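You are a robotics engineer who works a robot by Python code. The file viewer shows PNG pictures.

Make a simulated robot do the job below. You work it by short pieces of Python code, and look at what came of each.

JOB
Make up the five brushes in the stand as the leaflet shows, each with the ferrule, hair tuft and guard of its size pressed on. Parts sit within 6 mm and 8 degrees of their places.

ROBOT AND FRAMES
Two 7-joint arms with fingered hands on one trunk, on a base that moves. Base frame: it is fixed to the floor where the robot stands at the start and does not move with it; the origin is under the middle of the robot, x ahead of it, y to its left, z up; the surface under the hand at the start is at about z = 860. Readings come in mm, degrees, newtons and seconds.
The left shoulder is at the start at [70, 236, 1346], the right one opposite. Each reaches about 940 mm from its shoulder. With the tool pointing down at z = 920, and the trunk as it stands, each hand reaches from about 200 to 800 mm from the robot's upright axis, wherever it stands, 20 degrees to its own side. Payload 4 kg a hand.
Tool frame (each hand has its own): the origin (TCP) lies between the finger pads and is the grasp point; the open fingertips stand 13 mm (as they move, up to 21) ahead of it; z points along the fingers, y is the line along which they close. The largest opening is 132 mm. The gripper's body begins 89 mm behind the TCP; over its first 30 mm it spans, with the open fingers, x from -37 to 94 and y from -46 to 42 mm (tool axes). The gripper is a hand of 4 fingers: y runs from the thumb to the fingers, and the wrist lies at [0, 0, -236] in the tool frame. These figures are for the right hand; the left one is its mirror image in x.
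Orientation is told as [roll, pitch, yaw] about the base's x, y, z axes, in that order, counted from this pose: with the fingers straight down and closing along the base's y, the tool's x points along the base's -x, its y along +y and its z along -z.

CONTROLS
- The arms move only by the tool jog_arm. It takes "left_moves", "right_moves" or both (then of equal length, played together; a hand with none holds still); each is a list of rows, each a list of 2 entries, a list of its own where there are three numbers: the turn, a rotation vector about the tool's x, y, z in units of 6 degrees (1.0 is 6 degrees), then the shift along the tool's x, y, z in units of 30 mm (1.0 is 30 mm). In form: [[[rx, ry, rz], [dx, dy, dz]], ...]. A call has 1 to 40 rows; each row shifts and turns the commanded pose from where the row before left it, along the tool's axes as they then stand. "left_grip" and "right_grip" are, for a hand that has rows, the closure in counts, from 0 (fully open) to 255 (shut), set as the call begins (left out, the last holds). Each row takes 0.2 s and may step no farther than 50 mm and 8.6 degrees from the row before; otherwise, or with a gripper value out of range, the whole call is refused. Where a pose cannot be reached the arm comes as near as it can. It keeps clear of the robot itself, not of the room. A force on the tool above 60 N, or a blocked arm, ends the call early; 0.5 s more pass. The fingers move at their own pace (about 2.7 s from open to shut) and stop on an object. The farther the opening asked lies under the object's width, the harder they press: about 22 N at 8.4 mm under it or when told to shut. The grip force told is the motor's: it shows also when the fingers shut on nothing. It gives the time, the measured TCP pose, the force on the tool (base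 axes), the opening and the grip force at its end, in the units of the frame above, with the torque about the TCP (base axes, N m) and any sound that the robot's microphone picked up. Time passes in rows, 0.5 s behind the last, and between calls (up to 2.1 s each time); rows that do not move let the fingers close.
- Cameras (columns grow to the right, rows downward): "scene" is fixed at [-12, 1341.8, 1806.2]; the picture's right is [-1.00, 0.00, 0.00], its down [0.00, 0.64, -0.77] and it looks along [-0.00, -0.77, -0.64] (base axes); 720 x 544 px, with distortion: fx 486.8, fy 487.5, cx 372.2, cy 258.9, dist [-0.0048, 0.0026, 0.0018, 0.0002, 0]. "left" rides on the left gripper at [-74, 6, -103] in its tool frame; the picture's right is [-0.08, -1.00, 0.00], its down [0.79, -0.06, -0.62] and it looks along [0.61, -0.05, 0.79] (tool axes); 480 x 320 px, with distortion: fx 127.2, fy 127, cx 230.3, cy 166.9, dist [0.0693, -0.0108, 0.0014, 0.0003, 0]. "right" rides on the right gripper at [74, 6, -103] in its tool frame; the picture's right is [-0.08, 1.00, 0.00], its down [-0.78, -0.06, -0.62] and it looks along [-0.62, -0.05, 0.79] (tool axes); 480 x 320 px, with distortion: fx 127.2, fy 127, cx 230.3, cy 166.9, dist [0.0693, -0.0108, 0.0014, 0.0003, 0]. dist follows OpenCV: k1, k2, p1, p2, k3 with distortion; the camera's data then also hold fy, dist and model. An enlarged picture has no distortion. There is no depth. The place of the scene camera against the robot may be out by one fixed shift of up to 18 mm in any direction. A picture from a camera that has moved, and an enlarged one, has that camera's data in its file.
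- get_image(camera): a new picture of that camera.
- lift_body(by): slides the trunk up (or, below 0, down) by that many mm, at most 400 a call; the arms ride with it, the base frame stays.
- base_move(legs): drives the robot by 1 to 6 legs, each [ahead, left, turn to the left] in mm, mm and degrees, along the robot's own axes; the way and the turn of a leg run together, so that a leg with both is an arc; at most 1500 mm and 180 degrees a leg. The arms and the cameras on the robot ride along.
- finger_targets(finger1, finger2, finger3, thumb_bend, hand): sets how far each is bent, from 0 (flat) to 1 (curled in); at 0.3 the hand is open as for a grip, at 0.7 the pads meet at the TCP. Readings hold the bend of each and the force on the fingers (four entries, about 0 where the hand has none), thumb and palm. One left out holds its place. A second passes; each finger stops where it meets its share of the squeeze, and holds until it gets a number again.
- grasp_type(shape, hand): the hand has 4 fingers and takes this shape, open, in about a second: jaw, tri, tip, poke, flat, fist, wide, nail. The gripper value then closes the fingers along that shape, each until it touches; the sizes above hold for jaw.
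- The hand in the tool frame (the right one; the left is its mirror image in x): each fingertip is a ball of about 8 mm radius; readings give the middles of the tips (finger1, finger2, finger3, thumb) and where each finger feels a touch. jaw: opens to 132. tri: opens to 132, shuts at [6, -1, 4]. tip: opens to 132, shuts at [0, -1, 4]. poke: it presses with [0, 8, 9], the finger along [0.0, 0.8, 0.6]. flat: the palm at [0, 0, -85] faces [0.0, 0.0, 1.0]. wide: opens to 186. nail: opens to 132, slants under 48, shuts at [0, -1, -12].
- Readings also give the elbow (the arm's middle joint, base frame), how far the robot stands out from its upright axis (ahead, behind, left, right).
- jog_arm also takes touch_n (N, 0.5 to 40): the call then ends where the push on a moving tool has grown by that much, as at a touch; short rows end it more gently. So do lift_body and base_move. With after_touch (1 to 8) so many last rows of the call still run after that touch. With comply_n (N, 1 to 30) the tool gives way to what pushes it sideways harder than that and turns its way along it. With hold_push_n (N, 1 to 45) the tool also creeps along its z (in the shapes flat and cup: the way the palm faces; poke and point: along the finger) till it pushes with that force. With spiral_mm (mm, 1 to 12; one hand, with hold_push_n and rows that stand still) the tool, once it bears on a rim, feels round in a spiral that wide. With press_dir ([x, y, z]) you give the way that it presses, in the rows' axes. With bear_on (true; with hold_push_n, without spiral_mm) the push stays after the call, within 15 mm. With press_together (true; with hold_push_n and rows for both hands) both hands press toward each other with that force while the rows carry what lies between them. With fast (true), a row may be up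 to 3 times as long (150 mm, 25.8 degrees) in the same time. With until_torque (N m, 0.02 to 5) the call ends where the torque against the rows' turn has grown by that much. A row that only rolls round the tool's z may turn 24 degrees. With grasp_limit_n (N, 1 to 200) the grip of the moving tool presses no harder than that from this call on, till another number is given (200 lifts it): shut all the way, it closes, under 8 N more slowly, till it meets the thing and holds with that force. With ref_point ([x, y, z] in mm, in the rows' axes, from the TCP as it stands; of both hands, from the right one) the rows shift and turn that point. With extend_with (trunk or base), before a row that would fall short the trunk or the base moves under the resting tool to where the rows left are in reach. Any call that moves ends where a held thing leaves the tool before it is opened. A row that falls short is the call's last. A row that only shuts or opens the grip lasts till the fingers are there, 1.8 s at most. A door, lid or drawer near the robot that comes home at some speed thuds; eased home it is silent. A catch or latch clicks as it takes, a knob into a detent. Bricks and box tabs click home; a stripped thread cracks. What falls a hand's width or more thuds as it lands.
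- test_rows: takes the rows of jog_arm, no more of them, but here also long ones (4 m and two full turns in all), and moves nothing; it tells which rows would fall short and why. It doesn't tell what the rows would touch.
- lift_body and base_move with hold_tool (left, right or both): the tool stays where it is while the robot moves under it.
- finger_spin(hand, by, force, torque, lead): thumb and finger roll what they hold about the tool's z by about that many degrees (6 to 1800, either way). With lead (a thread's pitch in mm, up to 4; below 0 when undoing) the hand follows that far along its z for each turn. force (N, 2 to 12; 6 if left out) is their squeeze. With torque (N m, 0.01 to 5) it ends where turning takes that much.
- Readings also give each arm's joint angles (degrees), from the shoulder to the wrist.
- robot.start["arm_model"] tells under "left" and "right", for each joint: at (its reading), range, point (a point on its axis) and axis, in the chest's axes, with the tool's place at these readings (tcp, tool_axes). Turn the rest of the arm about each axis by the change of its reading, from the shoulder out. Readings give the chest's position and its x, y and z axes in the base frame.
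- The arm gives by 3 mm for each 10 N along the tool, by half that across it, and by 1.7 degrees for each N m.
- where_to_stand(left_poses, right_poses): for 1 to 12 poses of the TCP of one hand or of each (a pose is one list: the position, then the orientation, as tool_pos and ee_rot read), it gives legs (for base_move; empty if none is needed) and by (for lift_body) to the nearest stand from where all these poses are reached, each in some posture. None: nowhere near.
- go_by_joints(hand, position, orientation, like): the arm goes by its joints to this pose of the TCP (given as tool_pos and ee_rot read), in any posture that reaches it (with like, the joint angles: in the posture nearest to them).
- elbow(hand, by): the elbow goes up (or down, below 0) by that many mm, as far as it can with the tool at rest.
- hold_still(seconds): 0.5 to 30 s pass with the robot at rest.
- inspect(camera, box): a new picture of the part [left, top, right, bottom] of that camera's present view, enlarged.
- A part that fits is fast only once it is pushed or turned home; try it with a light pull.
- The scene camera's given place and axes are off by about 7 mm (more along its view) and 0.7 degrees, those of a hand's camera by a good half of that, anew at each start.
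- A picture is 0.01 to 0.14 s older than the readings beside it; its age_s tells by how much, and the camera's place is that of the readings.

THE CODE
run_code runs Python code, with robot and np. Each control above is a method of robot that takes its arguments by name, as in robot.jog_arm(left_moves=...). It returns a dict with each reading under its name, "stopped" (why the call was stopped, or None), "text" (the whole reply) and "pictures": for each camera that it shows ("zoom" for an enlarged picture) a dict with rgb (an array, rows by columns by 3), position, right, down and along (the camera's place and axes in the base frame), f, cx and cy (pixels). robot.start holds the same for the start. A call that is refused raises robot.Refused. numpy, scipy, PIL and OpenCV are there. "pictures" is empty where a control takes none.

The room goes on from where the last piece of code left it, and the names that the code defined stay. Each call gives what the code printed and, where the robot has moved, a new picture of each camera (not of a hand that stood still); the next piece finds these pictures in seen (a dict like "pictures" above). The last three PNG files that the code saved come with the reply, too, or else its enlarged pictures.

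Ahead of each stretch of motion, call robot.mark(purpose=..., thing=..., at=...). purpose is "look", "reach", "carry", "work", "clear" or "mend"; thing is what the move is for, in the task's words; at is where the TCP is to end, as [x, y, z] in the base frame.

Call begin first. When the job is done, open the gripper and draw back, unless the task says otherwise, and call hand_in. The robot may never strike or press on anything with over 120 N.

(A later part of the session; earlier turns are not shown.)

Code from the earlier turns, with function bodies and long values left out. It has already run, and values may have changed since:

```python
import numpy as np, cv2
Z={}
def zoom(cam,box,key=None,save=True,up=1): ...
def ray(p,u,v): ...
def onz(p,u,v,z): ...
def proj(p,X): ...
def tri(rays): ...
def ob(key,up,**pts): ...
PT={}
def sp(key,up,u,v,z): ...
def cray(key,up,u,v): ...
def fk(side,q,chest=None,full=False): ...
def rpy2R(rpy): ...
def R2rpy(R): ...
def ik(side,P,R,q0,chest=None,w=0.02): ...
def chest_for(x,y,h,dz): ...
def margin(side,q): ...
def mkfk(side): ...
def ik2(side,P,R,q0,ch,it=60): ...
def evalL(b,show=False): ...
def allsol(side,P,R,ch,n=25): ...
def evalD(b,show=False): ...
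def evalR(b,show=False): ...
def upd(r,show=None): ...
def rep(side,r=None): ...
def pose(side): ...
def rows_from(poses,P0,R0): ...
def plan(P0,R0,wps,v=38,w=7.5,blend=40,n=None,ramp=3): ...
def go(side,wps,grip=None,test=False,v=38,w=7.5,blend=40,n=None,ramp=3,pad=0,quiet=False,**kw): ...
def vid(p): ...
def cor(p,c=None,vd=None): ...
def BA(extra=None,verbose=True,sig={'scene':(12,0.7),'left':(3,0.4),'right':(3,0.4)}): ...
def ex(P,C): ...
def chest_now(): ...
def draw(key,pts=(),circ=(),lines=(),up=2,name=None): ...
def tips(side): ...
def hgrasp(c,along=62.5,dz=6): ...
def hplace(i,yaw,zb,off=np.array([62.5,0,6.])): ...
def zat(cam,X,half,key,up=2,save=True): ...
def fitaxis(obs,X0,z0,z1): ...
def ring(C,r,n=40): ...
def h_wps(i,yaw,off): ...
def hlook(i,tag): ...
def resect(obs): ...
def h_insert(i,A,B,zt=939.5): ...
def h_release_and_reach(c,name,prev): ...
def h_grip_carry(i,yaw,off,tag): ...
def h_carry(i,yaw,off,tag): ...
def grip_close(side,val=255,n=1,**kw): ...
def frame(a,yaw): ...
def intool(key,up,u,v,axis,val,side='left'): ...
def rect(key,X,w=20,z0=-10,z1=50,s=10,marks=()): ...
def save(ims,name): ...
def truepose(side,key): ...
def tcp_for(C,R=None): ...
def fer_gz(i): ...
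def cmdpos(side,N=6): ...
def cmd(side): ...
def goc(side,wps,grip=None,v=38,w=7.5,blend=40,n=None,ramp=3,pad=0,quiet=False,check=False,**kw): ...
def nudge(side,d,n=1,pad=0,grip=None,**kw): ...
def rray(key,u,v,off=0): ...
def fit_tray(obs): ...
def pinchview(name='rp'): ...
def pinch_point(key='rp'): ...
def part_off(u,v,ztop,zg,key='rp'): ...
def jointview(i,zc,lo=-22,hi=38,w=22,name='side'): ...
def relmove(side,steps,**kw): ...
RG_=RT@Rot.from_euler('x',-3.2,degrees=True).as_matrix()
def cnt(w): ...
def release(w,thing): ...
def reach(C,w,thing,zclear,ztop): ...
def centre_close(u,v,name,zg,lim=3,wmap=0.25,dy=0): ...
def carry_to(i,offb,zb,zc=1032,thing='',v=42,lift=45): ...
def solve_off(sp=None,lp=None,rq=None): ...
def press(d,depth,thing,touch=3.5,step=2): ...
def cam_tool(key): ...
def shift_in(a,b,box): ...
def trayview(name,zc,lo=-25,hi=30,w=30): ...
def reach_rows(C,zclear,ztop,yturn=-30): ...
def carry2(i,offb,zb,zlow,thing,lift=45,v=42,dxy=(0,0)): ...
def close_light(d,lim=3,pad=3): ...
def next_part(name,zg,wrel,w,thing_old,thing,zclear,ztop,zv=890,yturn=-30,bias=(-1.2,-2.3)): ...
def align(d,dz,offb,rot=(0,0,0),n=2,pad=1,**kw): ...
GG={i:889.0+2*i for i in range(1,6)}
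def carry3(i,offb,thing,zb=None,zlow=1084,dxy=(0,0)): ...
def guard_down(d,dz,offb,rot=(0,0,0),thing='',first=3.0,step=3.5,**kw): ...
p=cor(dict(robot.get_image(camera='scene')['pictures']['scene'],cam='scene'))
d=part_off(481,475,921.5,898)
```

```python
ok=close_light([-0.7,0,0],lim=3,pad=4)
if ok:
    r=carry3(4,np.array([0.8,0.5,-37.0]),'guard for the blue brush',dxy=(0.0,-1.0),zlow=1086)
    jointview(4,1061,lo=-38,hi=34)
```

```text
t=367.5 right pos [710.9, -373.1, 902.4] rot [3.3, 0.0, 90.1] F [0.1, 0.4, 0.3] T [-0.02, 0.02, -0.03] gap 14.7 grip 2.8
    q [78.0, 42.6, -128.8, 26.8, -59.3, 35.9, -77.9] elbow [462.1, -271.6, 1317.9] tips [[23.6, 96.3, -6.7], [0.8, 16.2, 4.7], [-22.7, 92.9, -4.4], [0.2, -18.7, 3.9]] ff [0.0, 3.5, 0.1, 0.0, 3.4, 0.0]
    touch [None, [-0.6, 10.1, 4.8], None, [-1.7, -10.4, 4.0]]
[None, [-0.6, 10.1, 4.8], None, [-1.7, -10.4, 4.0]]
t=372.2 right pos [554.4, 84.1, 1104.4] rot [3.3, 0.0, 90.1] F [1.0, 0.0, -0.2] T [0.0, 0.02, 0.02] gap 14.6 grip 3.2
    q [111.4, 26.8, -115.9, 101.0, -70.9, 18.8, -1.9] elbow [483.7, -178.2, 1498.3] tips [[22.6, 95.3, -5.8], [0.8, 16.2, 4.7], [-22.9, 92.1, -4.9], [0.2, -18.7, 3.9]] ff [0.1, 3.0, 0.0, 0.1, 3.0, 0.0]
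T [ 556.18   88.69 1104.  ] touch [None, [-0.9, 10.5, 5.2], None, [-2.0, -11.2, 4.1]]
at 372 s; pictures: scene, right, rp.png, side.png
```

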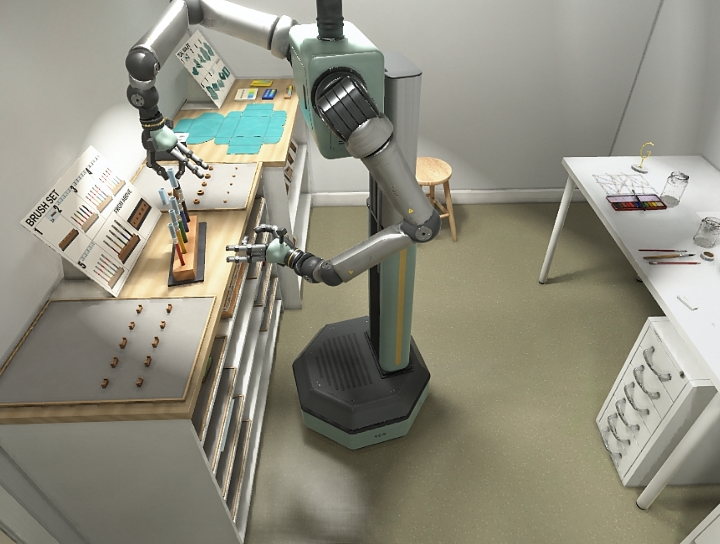

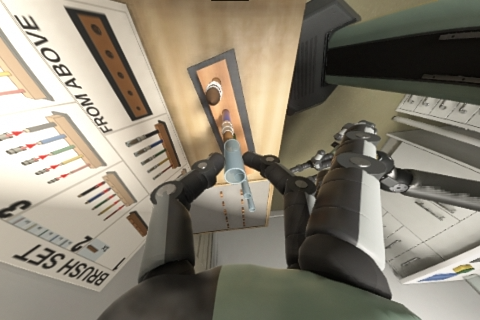

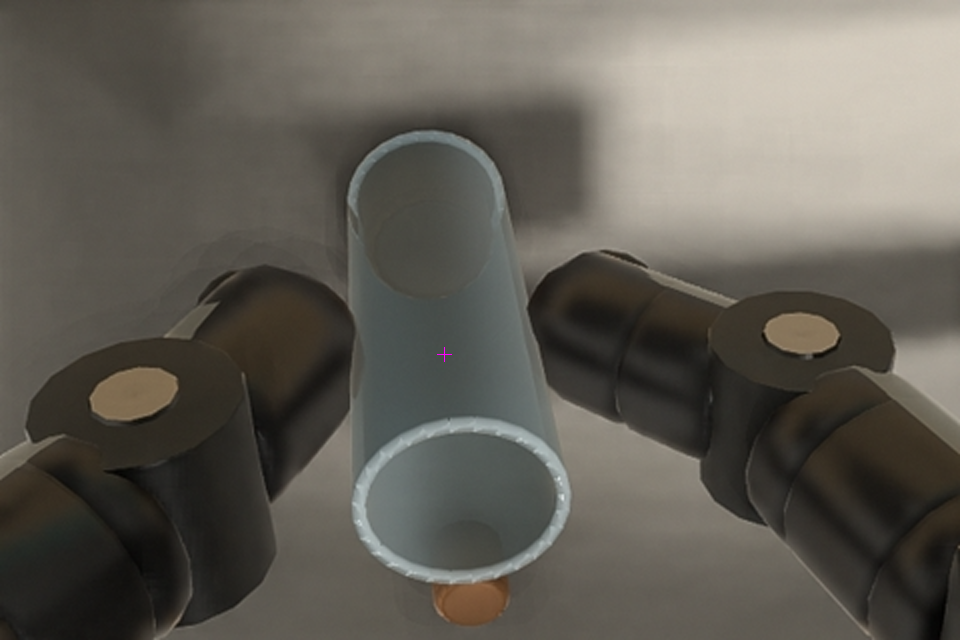

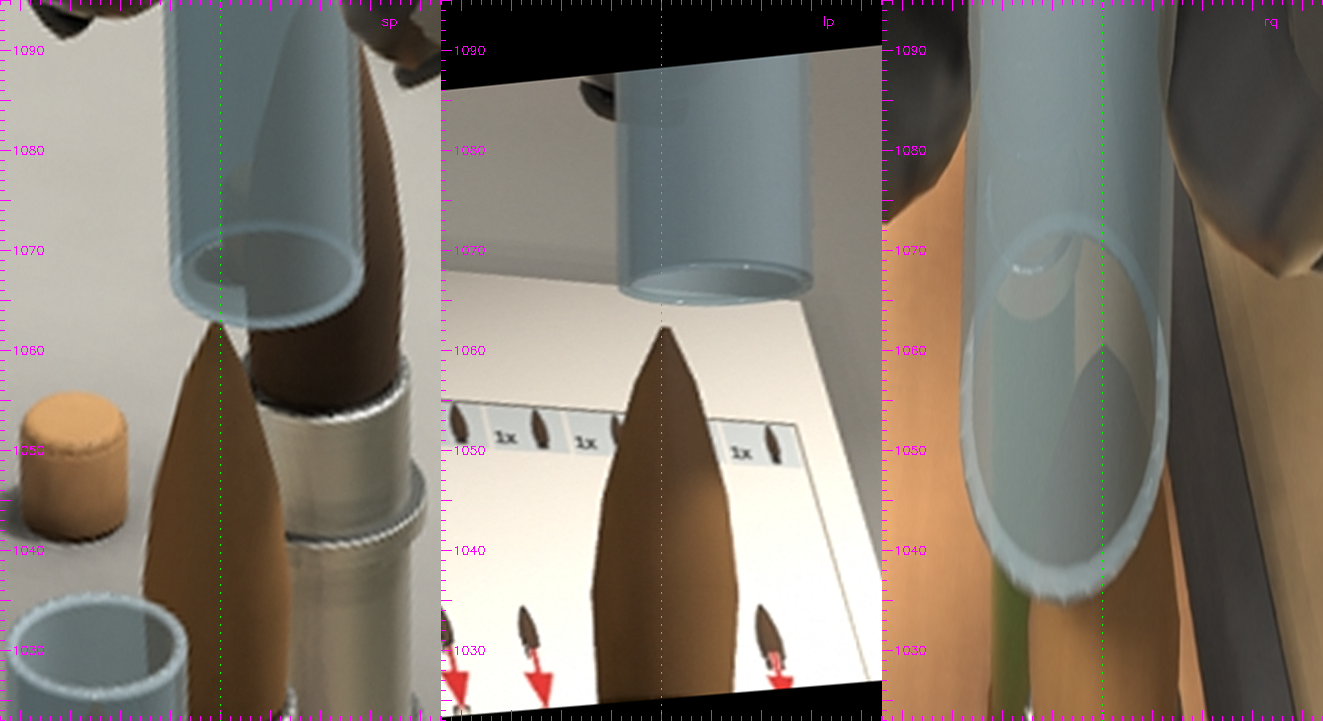

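```python
d=solve_off(49.5,50.5,-39)
r=guard_down(d*0.85,-39.0,np.array([0,0,-37.5]),rot=(0.7,-0.8,0),thing='guard for the blue brush',touch_n=2.5,step=4,first=2)
jointview(4,1027,lo=-25,hi=40)
```

```text
part off by [-3.81 -3.79] res [ 0.08 -0.04  0.06]
t=374.8 right pos [560.8, 90.7, 1066.0] rot [2.4, -0.7, 90.2] F [-0.3, -0.4, 0.1] T [0.0, 0.01, -0.05] gap 14.3 grip 2.8
    q [107.1, 25.8, -117.1, 99.0, -67.9, 14.4, -2.3] elbow [488.9, -171.4, 1474.3] tips [[22.6, 95.3, -5.8], [-0.2, 17.1, 6.3], [-23.2, 91.3, -4.1], [-0.1, -16.9, 2.2]] ff [0.0, 3.1, 0.0, 0.1, 2.9, 0.0]
    touch [None, [-1.3, 11.4, 4.8], None, [-2.5, -9.0, 4.1]] []
at 375 s; pictures: scene, right, side.png
```

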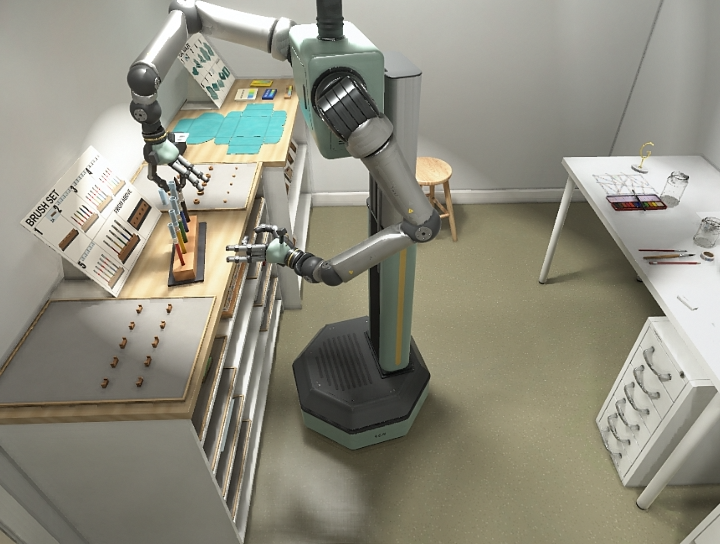

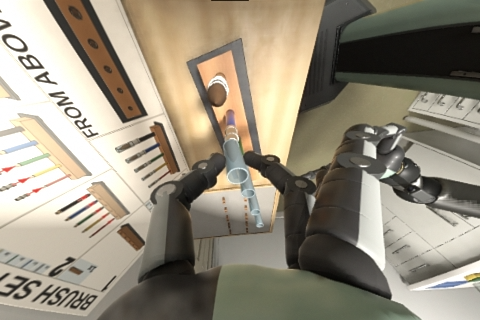

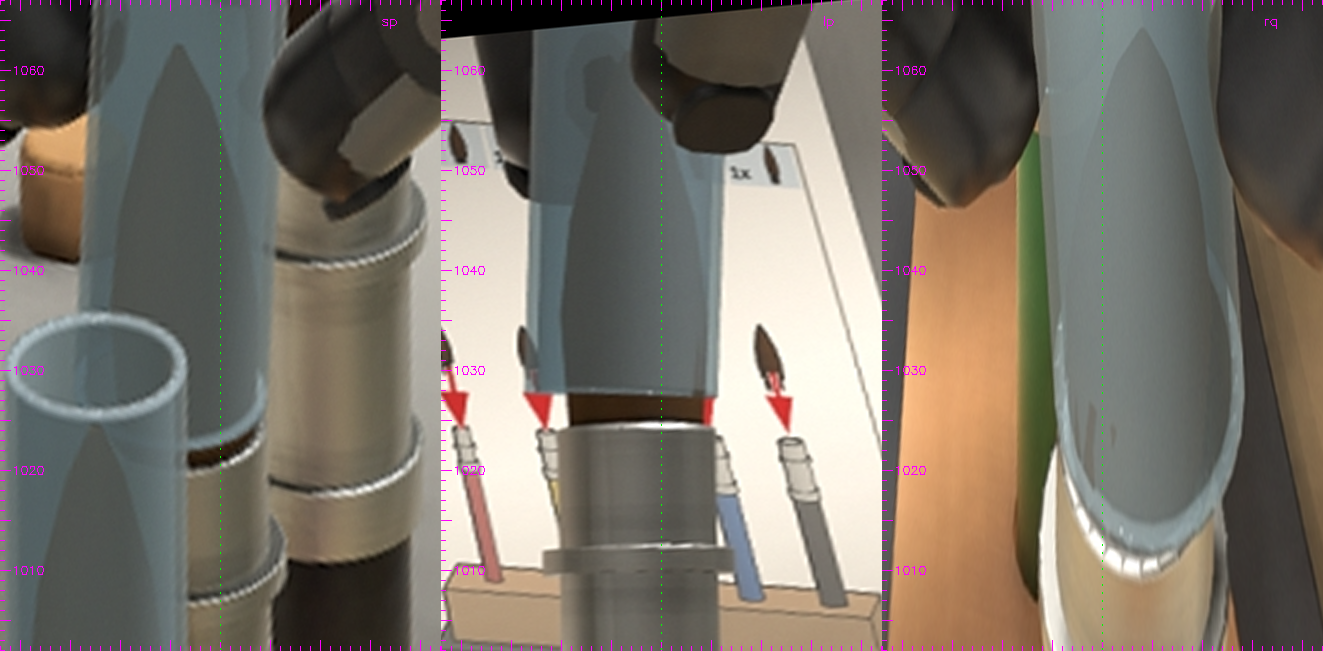

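```python
d=solve_off(-44,-41)
r=align(d*0.8,-0.8,np.array([0,0,-37.5]),rot=(-0.3,1.6,0));jointview(4,1027,lo=-25,hi=40)
```

```text
part off by [3.5  2.92] res [0. 0.]
t=375.5 right pos [558.4, 89.2, 1064.2] rot [3.8, -0.5, 90.2] F [-0.3, 0.5, 0.5] T [0.02, -0.01, 0.01] gap 14.2 grip 3.4
    q [106.9, 25.9, -117.1, 98.4, -68.2, 15.8, -3.1] elbow [486.7, -170.3, 1474.0] tips [[22.6, 95.3, -5.8], [-0.2, 17.1, 6.3], [-23.2, 91.3, -4.1], [-0.1, -16.9, 2.2]] ff [0.0, 3.4, 0.0, 0.0, 3.2, 0.0]
    touch [None, [-1.4, 11.0, 5.1], None, [-2.2, -10.4, 3.8]]
at 376 s; pictures: scene, side.png
```

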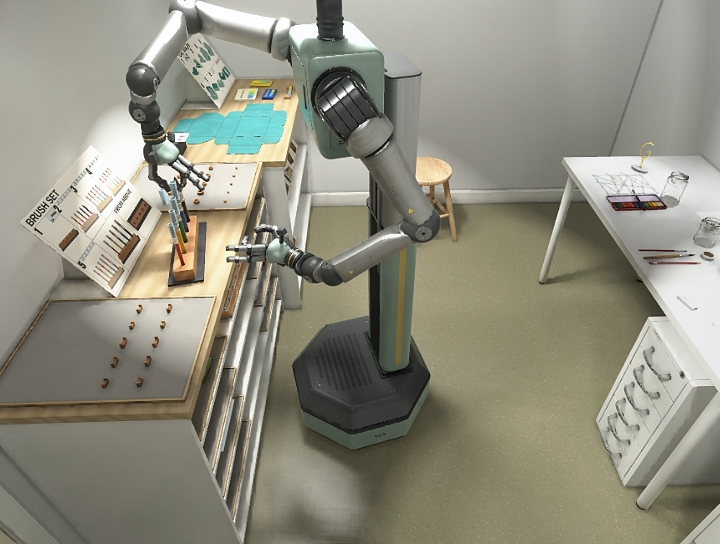

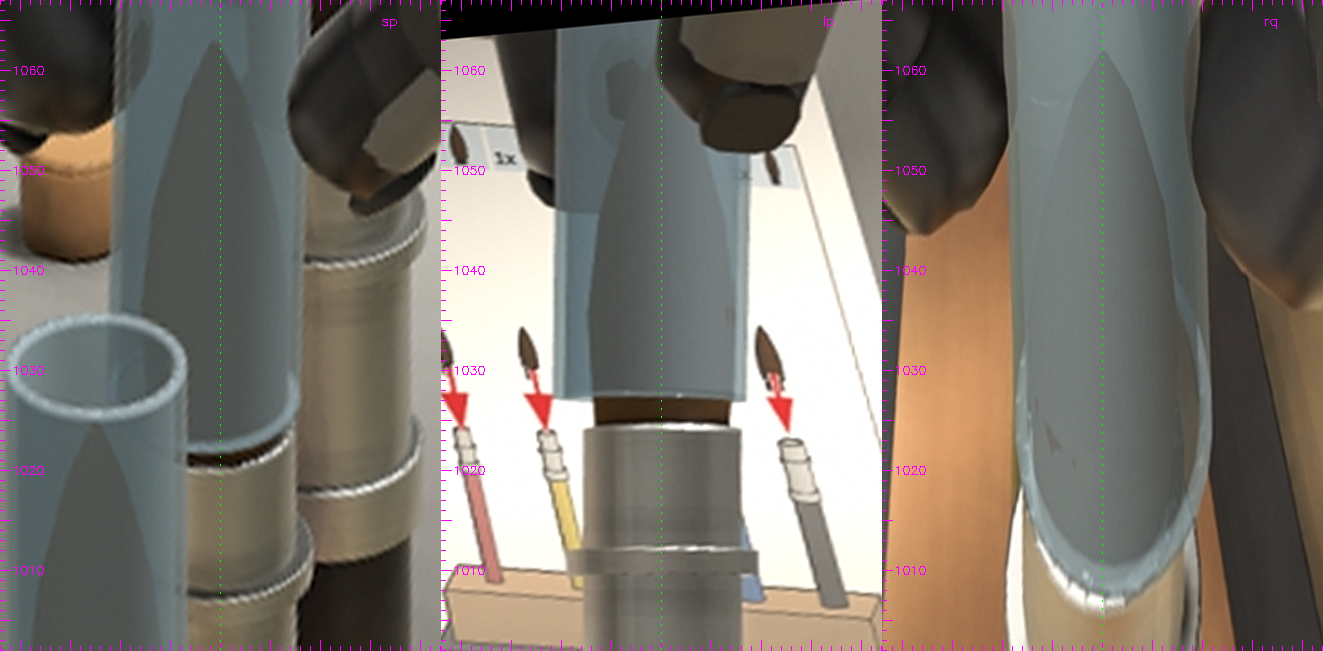

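```python
d=solve_off(-12.5,-12,11)
r=press(d*1.15+[0,0,-0.3],13.5,'guard for the blue brush',touch=4.5,step=1.5);jointview(4,1027,lo=-25,hi=40)
```

```text
part off by [1.02 0.84] res [-0.03  0.01 -0.02]
STOPPED: stopped in row 13 (right hand): the force on the tool changed by as much as was asked; the commanded pose now lies on the row's line, as far along as the tool got
t=378.9 right pos [556.0, 88.4, 1049.7] rot [3.9, -0.6, 90.2] F [0.6, 0.2, 1.2] T [0.03, -0.02, -0.01] gap 14.3 grip 3.3
    q [105.8, 25.5, -118.6, 98.4, -66.1, 14.7, -2.7] elbow [490.7, -168.5, 1464.1] tips [[22.6, 95.3, -5.8], [0.3, 15.8, 6.3], [-23.2, 91.3, -4.1], [-0.1, -16.9, 2.2]] ff [0.0, 3.7, 0.1, 0.1, 3.6, 0.0]
    touch [None, [-2.3, 9.6, 5.2], None, [-2.8, -10.6, 4.3]] meanF None ['heard: snap']
[ 555.62   87.85 1048.62]
at 379 s; pictures: scene, right, side.png
```

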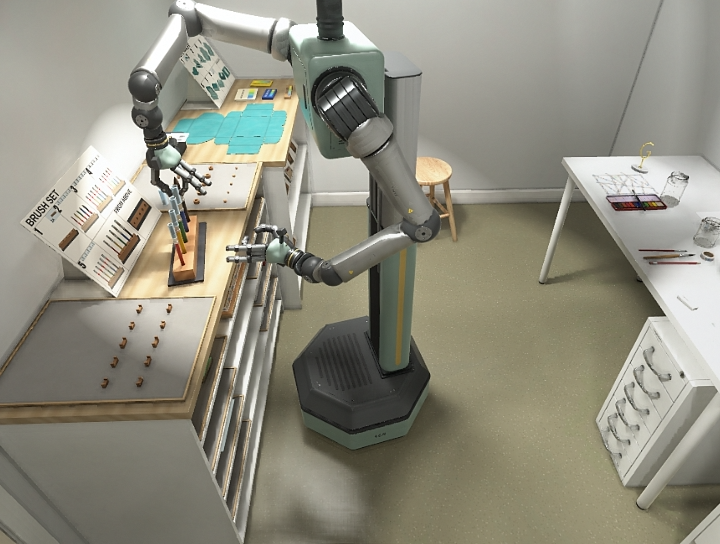

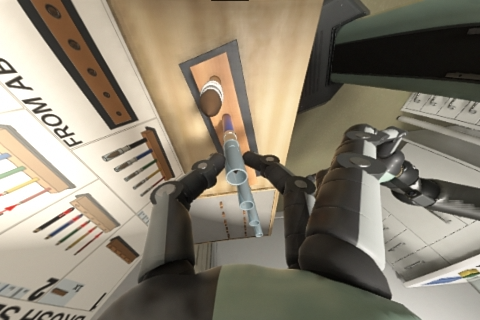

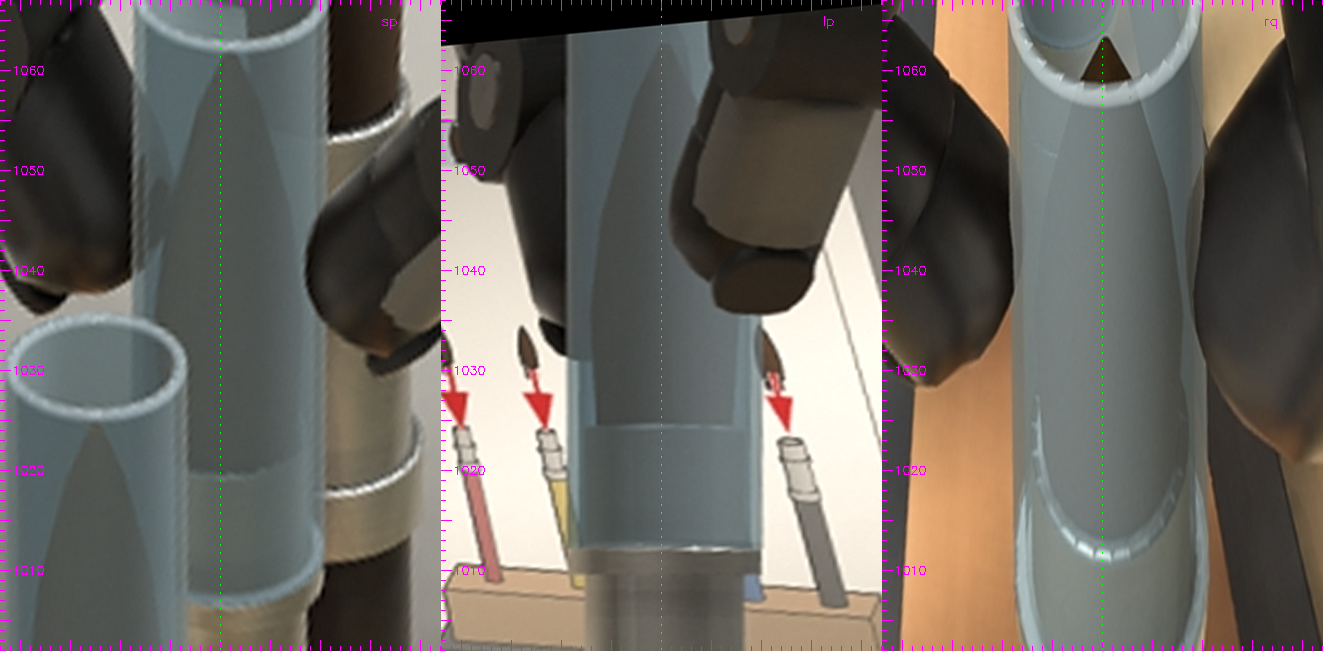

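```python
r=next_part('G5',GG[5]+1,34,37,'guard for the blue brush','guard for the black brush',1103,929,zv=900,bias=(0.0,-0.3))
```

```text
t=384.4 right pos [702.3, -132.0, 905.2] rot [3.3, -0.1, 89.8] F [0.0, -0.4, 0.4] T [0.03, 0.0, 0.03] gap 36.3 grip 0.0
    q [87.4, 36.4, -124.4, 60.4, -59.1, 17.3, -45.3] elbow [485.6, -232.4, 1358.9] tips [[22.9, 102.5, -12.2], [0.5, 26.0, 4.8], [-22.8, 102.0, -11.9], [-0.5, -28.1, 4.3]] ff [0.1, 0.0, 0.1, 0.1, 0.0, 0.0]
[ 703.71 -132.29  904.38] [ 703.18 -133.14  904.59]
at 384 s; pictures: scene, right, rp.png, side.png
```

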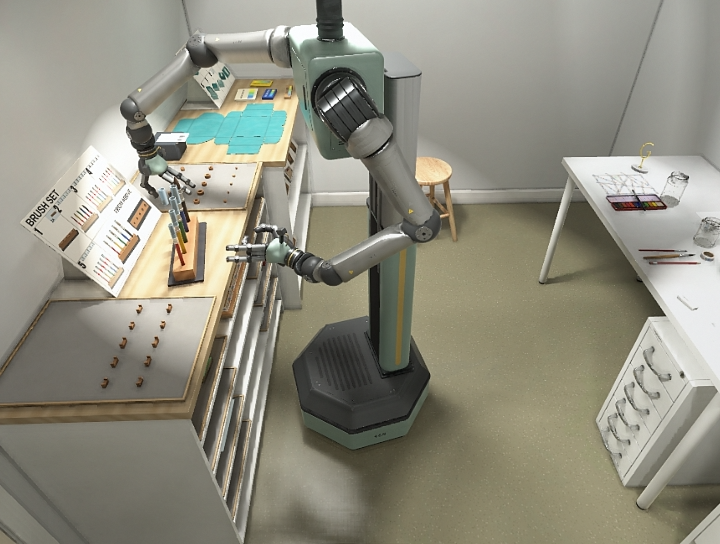

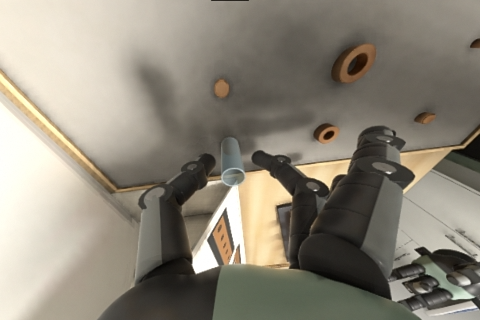

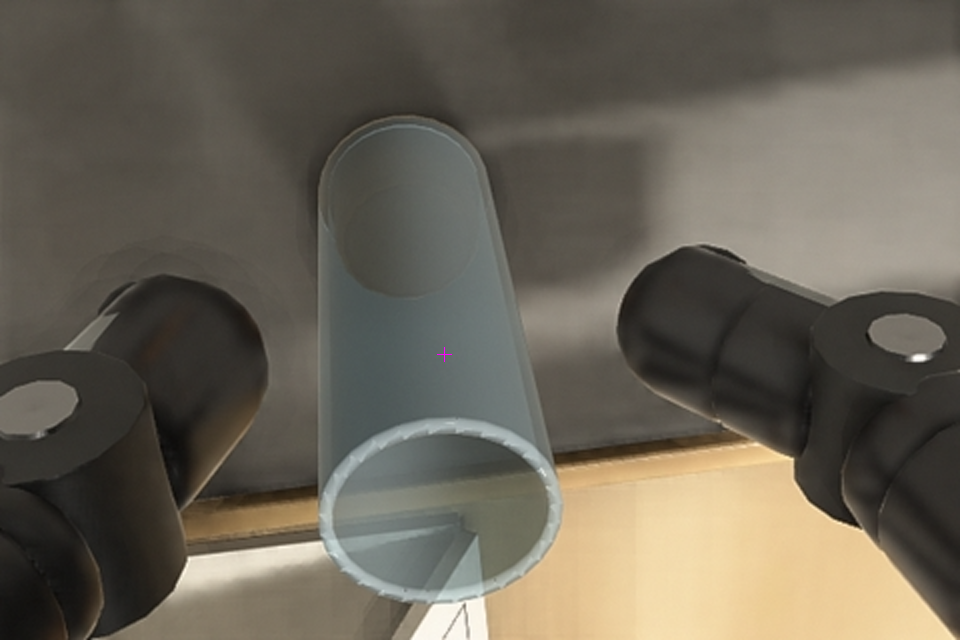

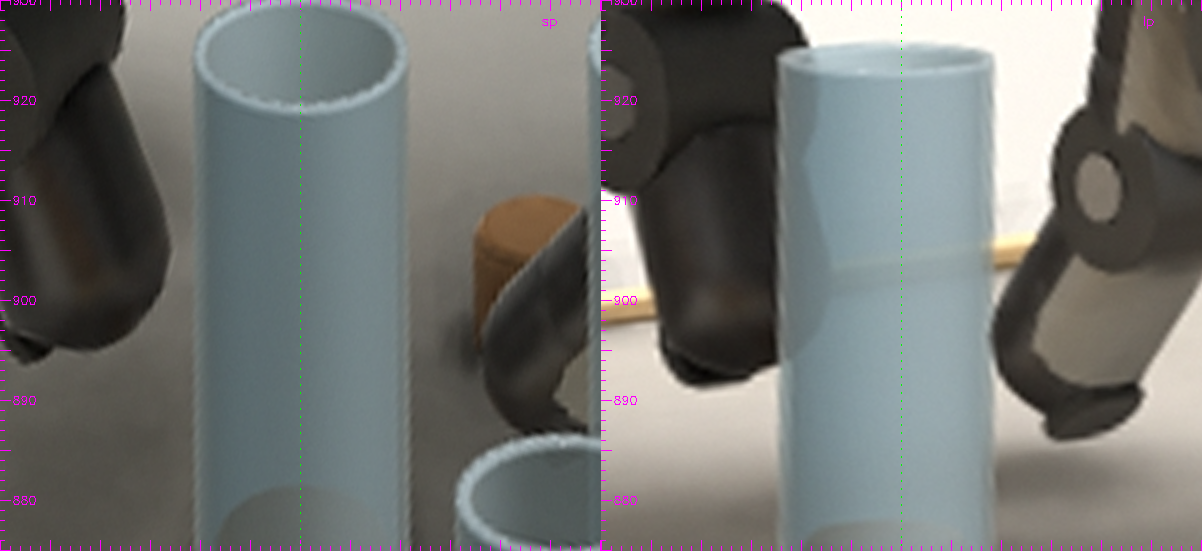

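```python
d=part_off(441,511,925.0,900)
r=nudge('right',[1.9,0.8,0.3],n=1,pad=2,grip=cnt(28))
pinchview();trayview('G5',900);print(cmd('right')[0])
```

```text
offset [ 2.18 -0.64 -0.39] cmd-read [ 0.88 -1.14 -0.61] | by map None
t=385.5 right pos [703.5, -132.3, 904.9] rot [3.3, -0.1, 89.8] F [0.0, -0.1, 0.4] T [-0.03, 0.04, 0.0] gap 29.2 grip 0.1
    q [87.3, 35.9, -124.5, 59.5, -59.2, 17.7, -45.6] elbow [486.6, -231.8, 1359.1] tips [[23.5, 102.4, -11.3], [0.6, 20.7, 4.5], [-23.6, 99.3, -9.2], [0.2, -22.3, 3.0]] ff [0.0, 0.1, 0.0, 0.0, 0.1, 0.1]
    touch None
[ 705.19 -132.24  904.63]
at 385 s; pictures: scene, right, rp.png, side.png
```

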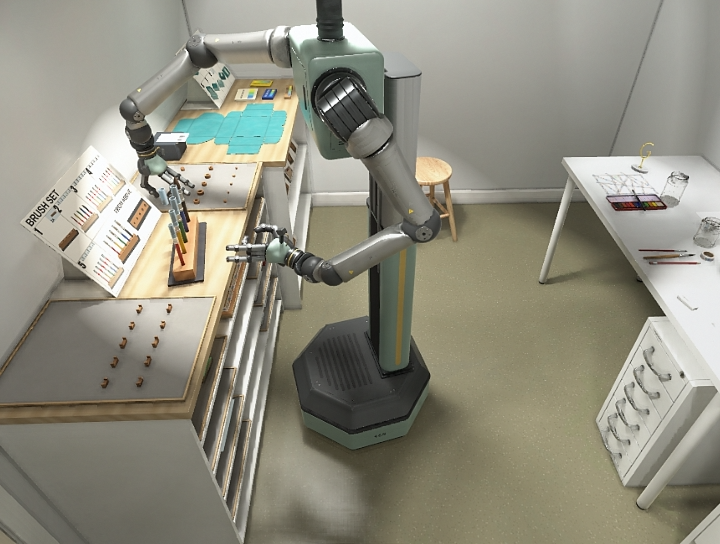

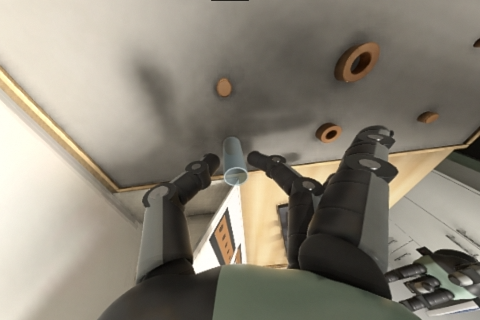

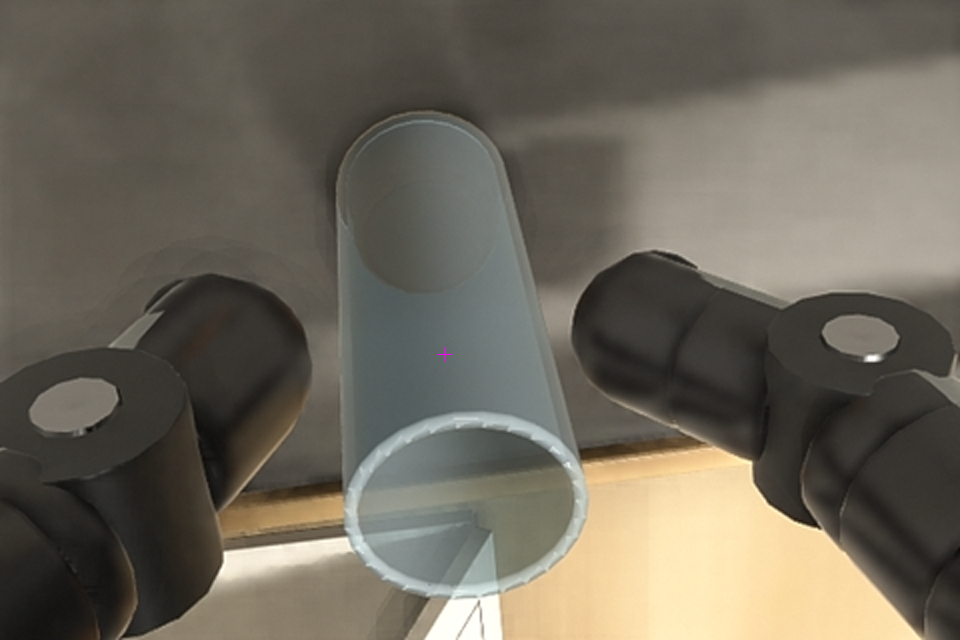

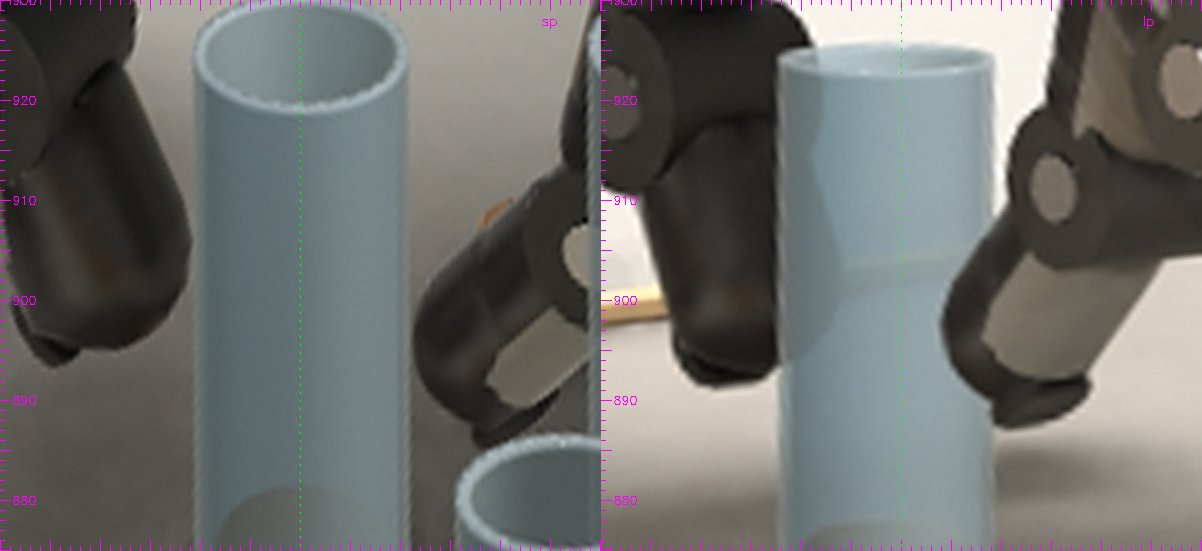

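```python
ok=close_light([0,0,0],lim=3,pad=4)
if ok:
    r=carry3(5,np.array([0.8,0.5,-39.0]),'guard for the black brush',dxy=(0.0,-0.5),zlow=1087)
    jointview(5,1068,lo=-42,hi=30)
```

```text
t=387.2 right pos [703.5, -132.3, 904.8] rot [3.3, -0.1, 89.8] F [-0.5, 0.8, -0.3] T [-0.01, -0.02, -0.03] gap 20.0 grip 3.2
    q [87.3, 35.9, -124.5, 59.5, -59.2, 17.7, -45.6] elbow [486.6, -231.8, 1359.1] tips [[23.0, 91.4, -2.5], [-1.1, 17.0, 5.2], [-23.2, 94.4, -4.9], [-0.5, -18.8, 2.8]] ff [0.1, 2.6, 0.0, 0.0, 2.5, 0.0]
    touch [None, [0.0, 11.3, 4.5], None, [-1.2, -11.9, 4.0]]
[None, [0.0, 11.3, 4.5], None, [-1.2, -11.9, 4.0]]
t=390.2 right pos [566.5, 34.4, 1113.0] rot [3.1, 0.0, 90.1] F [-0.5, -0.2, 0.1] T [-0.02, 0.03, 0.02] gap 19.9 grip 2.8
    q [114.2, 33.4, -118.4, 103.6, -71.6, 19.1, -6.6] elbow [468.1, -220.8, 1502.5] tips [[23.0, 91.4, -2.5], [-1.1, 17.0, 5.2], [-23.4, 92.1, -4.0], [-0.5, -18.8, 2.8]] ff [0.0, 2.5, 0.0, 0.0, 2.4, 0.1]
T [ 568.39   35.   1113.  ] touch [None, [0.6, 10.2, 4.7], None, [-2.0, -11.8, 4.1]]
at 390 s; pictures: scene, right, rp.png, side.png
```

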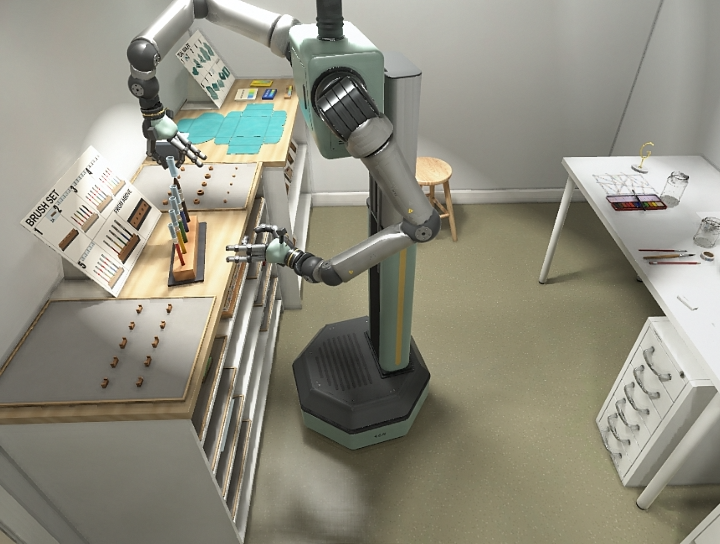

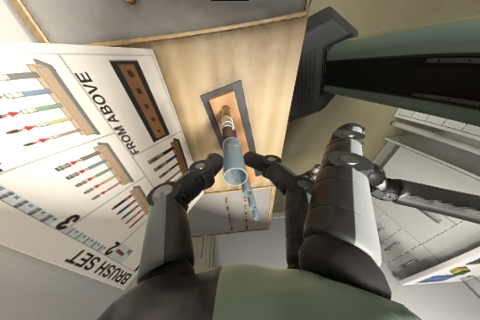

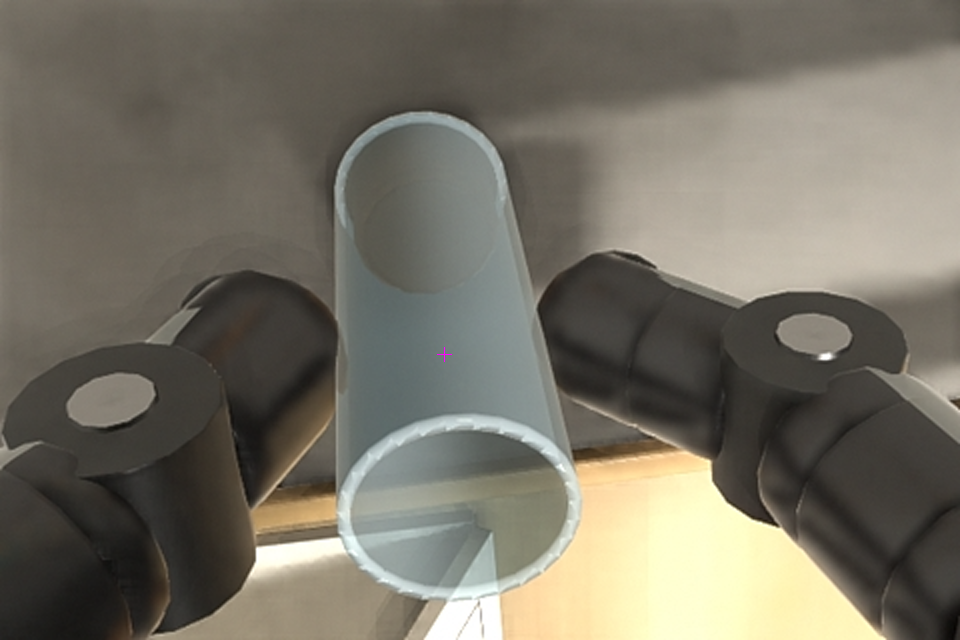

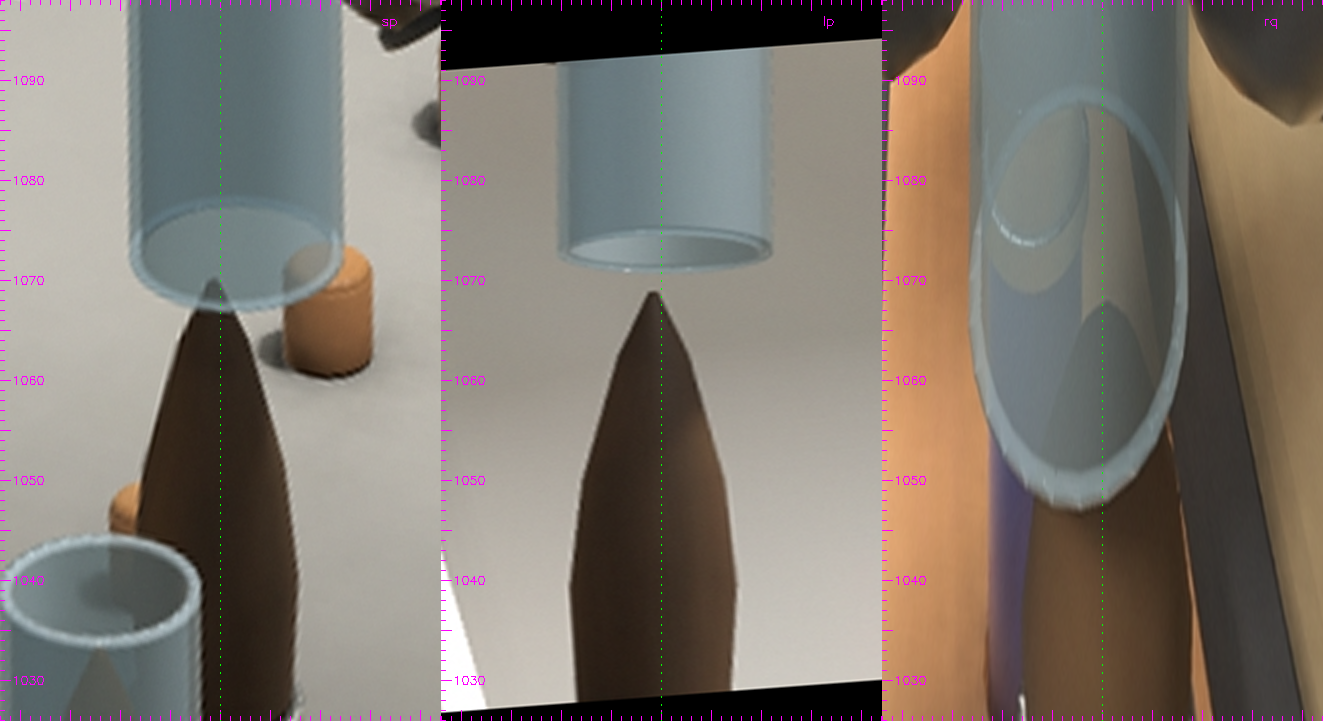

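```python
d=solve_off(21.5,11.5,-27);print(cmd('right')[0]-pose('right')[0])
r=guard_down(d*0.5,-43.0,np.array([0,0,-39.5]),thing='guard for the black brush',touch_n=2.5,step=4)
jointview(5,1030,lo=-25,hi=40)
```

```text
part off by [-2.62  0.29] res [ 0.12 -0.06  0.08]
[ 1.    1.05 -0.77]
t=392.9 right pos [568.0, 37.1, 1069.5] rot [3.1, 0.0, 90.1] F [1.1, 0.5, -0.3] T [0.03, 0.0, 0.03] gap 19.9 grip 3.0
    q [109.3, 32.6, -119.6, 102.1, -68.6, 14.9, -6.9] elbow [479.9, -214.2, 1479.4] tips [[23.0, 91.4, -2.5], [-1.1, 17.0, 5.2], [-23.4, 92.1, -4.0], [-0.5, -18.8, 2.8]] ff [0.0, 2.4, 0.1, 0.0, 2.5, 0.0]
    touch [None, [-0.2, 11.2, 5.5], None, [-1.2, -12.7, 4.0]] []
at 393 s; pictures: scene, right, side.png
```

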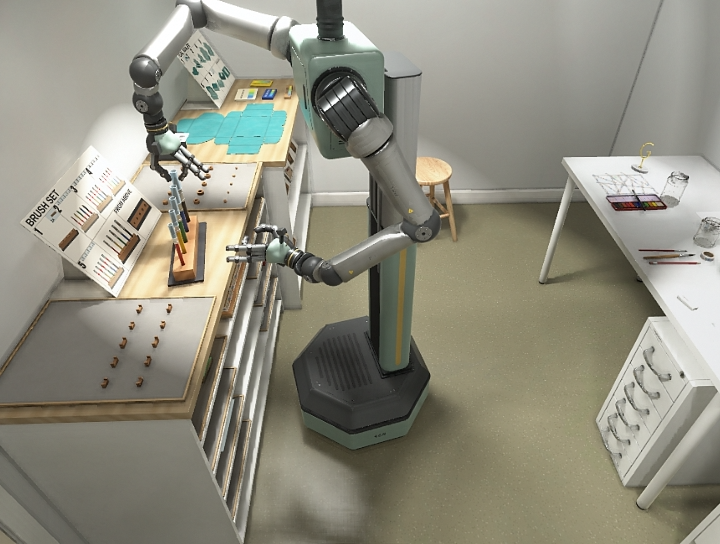

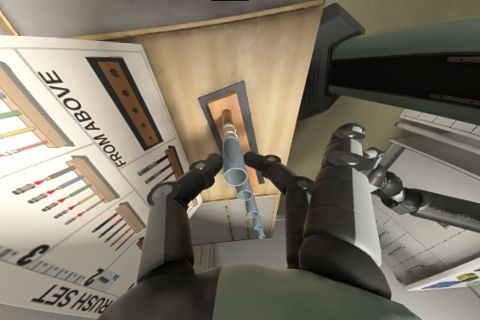

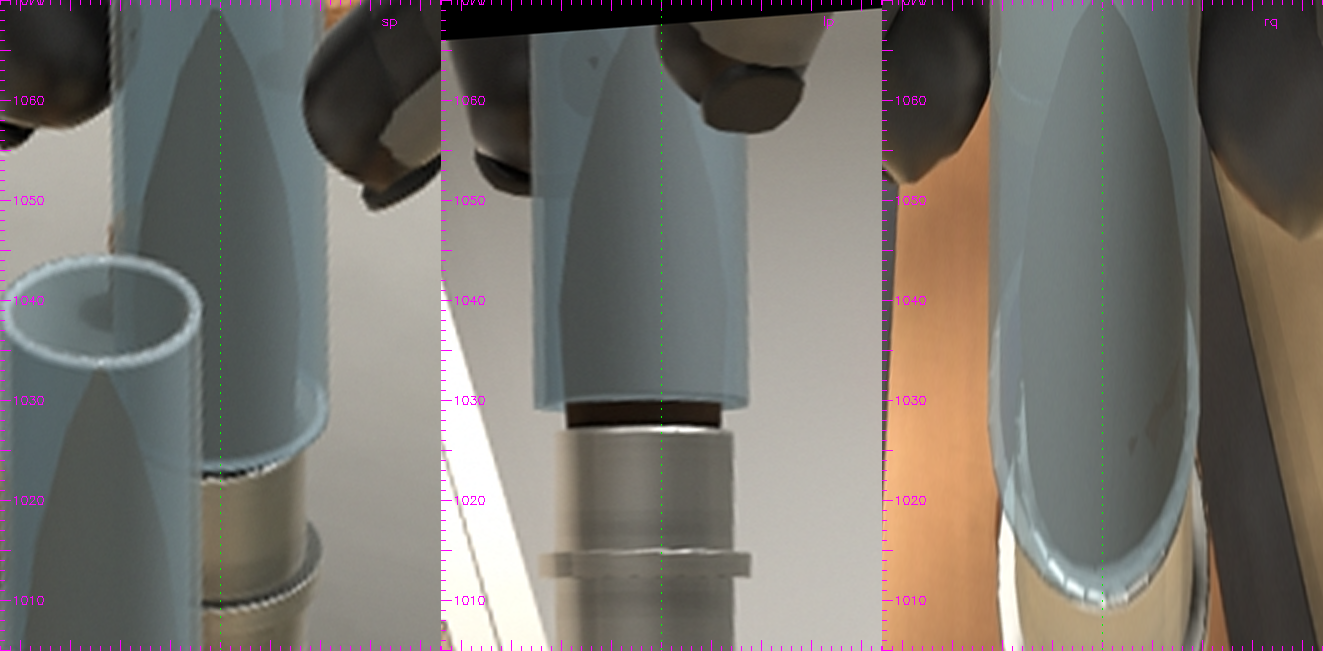

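```python
d=solve_off(6.5,-4,-11)
r=press(d*[0.8,1.2,0]+[0,0,-0.3],13,'guard for the black brush',touch=4.5,step=1.5);jointview(5,1030,lo=-25,hi=40)
```

```text
part off by [-1.17  1.14] res [-0.05  0.02 -0.03]
t=395.9 right pos [570.2, 36.2, 1053.0] rot [3.1, 0.0, 90.1] F [-0.8, -0.5, 3.0] T [-0.02, 0.01, 0.03] gap 19.9 grip 3.1
    q [107.3, 32.6, -120.2, 101.1, -67.4, 13.4, -7.6] elbow [480.4, -214.8, 1466.0] tips [[23.0, 91.4, -2.5], [-1.1, 17.0, 5.2], [-23.4, 92.1, -4.0], [-0.5, -18.8, 2.8]] ff [0.0, 2.5, 0.1, 0.1, 2.4, 0.0]
    touch [None, [-1.1, 10.8, 5.6], None, [-1.9, -12.8, 4.0]] meanF None ['heard: snap']
[ 569.88   33.7  1050.98]
at 396 s; pictures: scene, right, side.png
```

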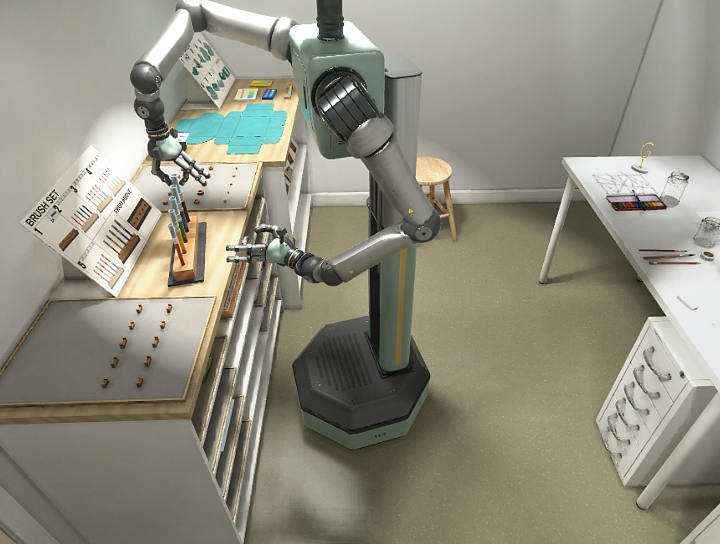

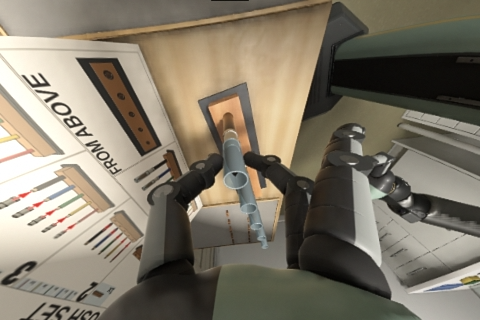

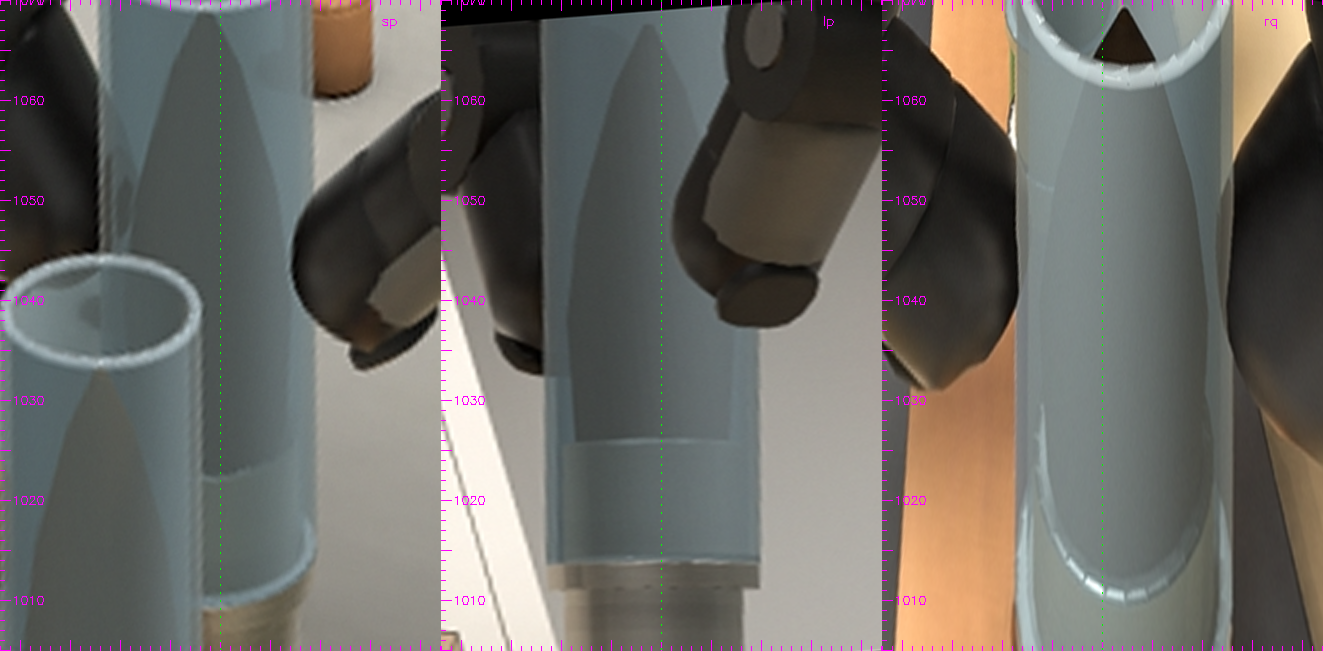

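```python
release(38,'guard for the black brush')
Pc,R=cmd('right');T=np.array([470,-110,1130.])
robot.mark(purpose='clear',thing='the finished brushes',at=T.tolist())
r=goc('right',[(np.array([Pc[0],Pc[1]-3,1125]),RG_),(T,RG_)],grip=cnt(70),v=40,blend=[22],ramp=3,check=True)
ims=[]
for i in range(1,6):
    X=PT['K%d'%i].copy();X[2]=1000
    zat('left',X,135,'lp',save=False);ims.append(rect('lp',X,22,-105,85,s=5))
save(ims,'final')
zoom('left',[100,50,260,170],'fl',up=2)
zoom('scene',[15,135,135,305],'leaf',up=2)
```

```text
t=399.7 right pos [470.5, -109.7, 1132.5] rot [3.0, -0.1, 90.1] F [-0.8, -0.1, 0.4] T [-0.04, 0.02, 0.03] gap 69.3 grip 0.1
    q [128.5, 61.2, -125.7, 132.4, -77.8, 15.2, -7.5] elbow [383.4, -370.1, 1498.9] tips [[22.5, 102.1, -10.8], [-0.5, 41.8, 4.9], [-22.3, 97.2, -7.9], [0.0, -44.1, 3.2]] ff [0.1, 0.0, 0.1, 0.0, 0.0, 0.1]
at 400 s; pictures: scene, right, final.png, fl.png, leaf.png
```

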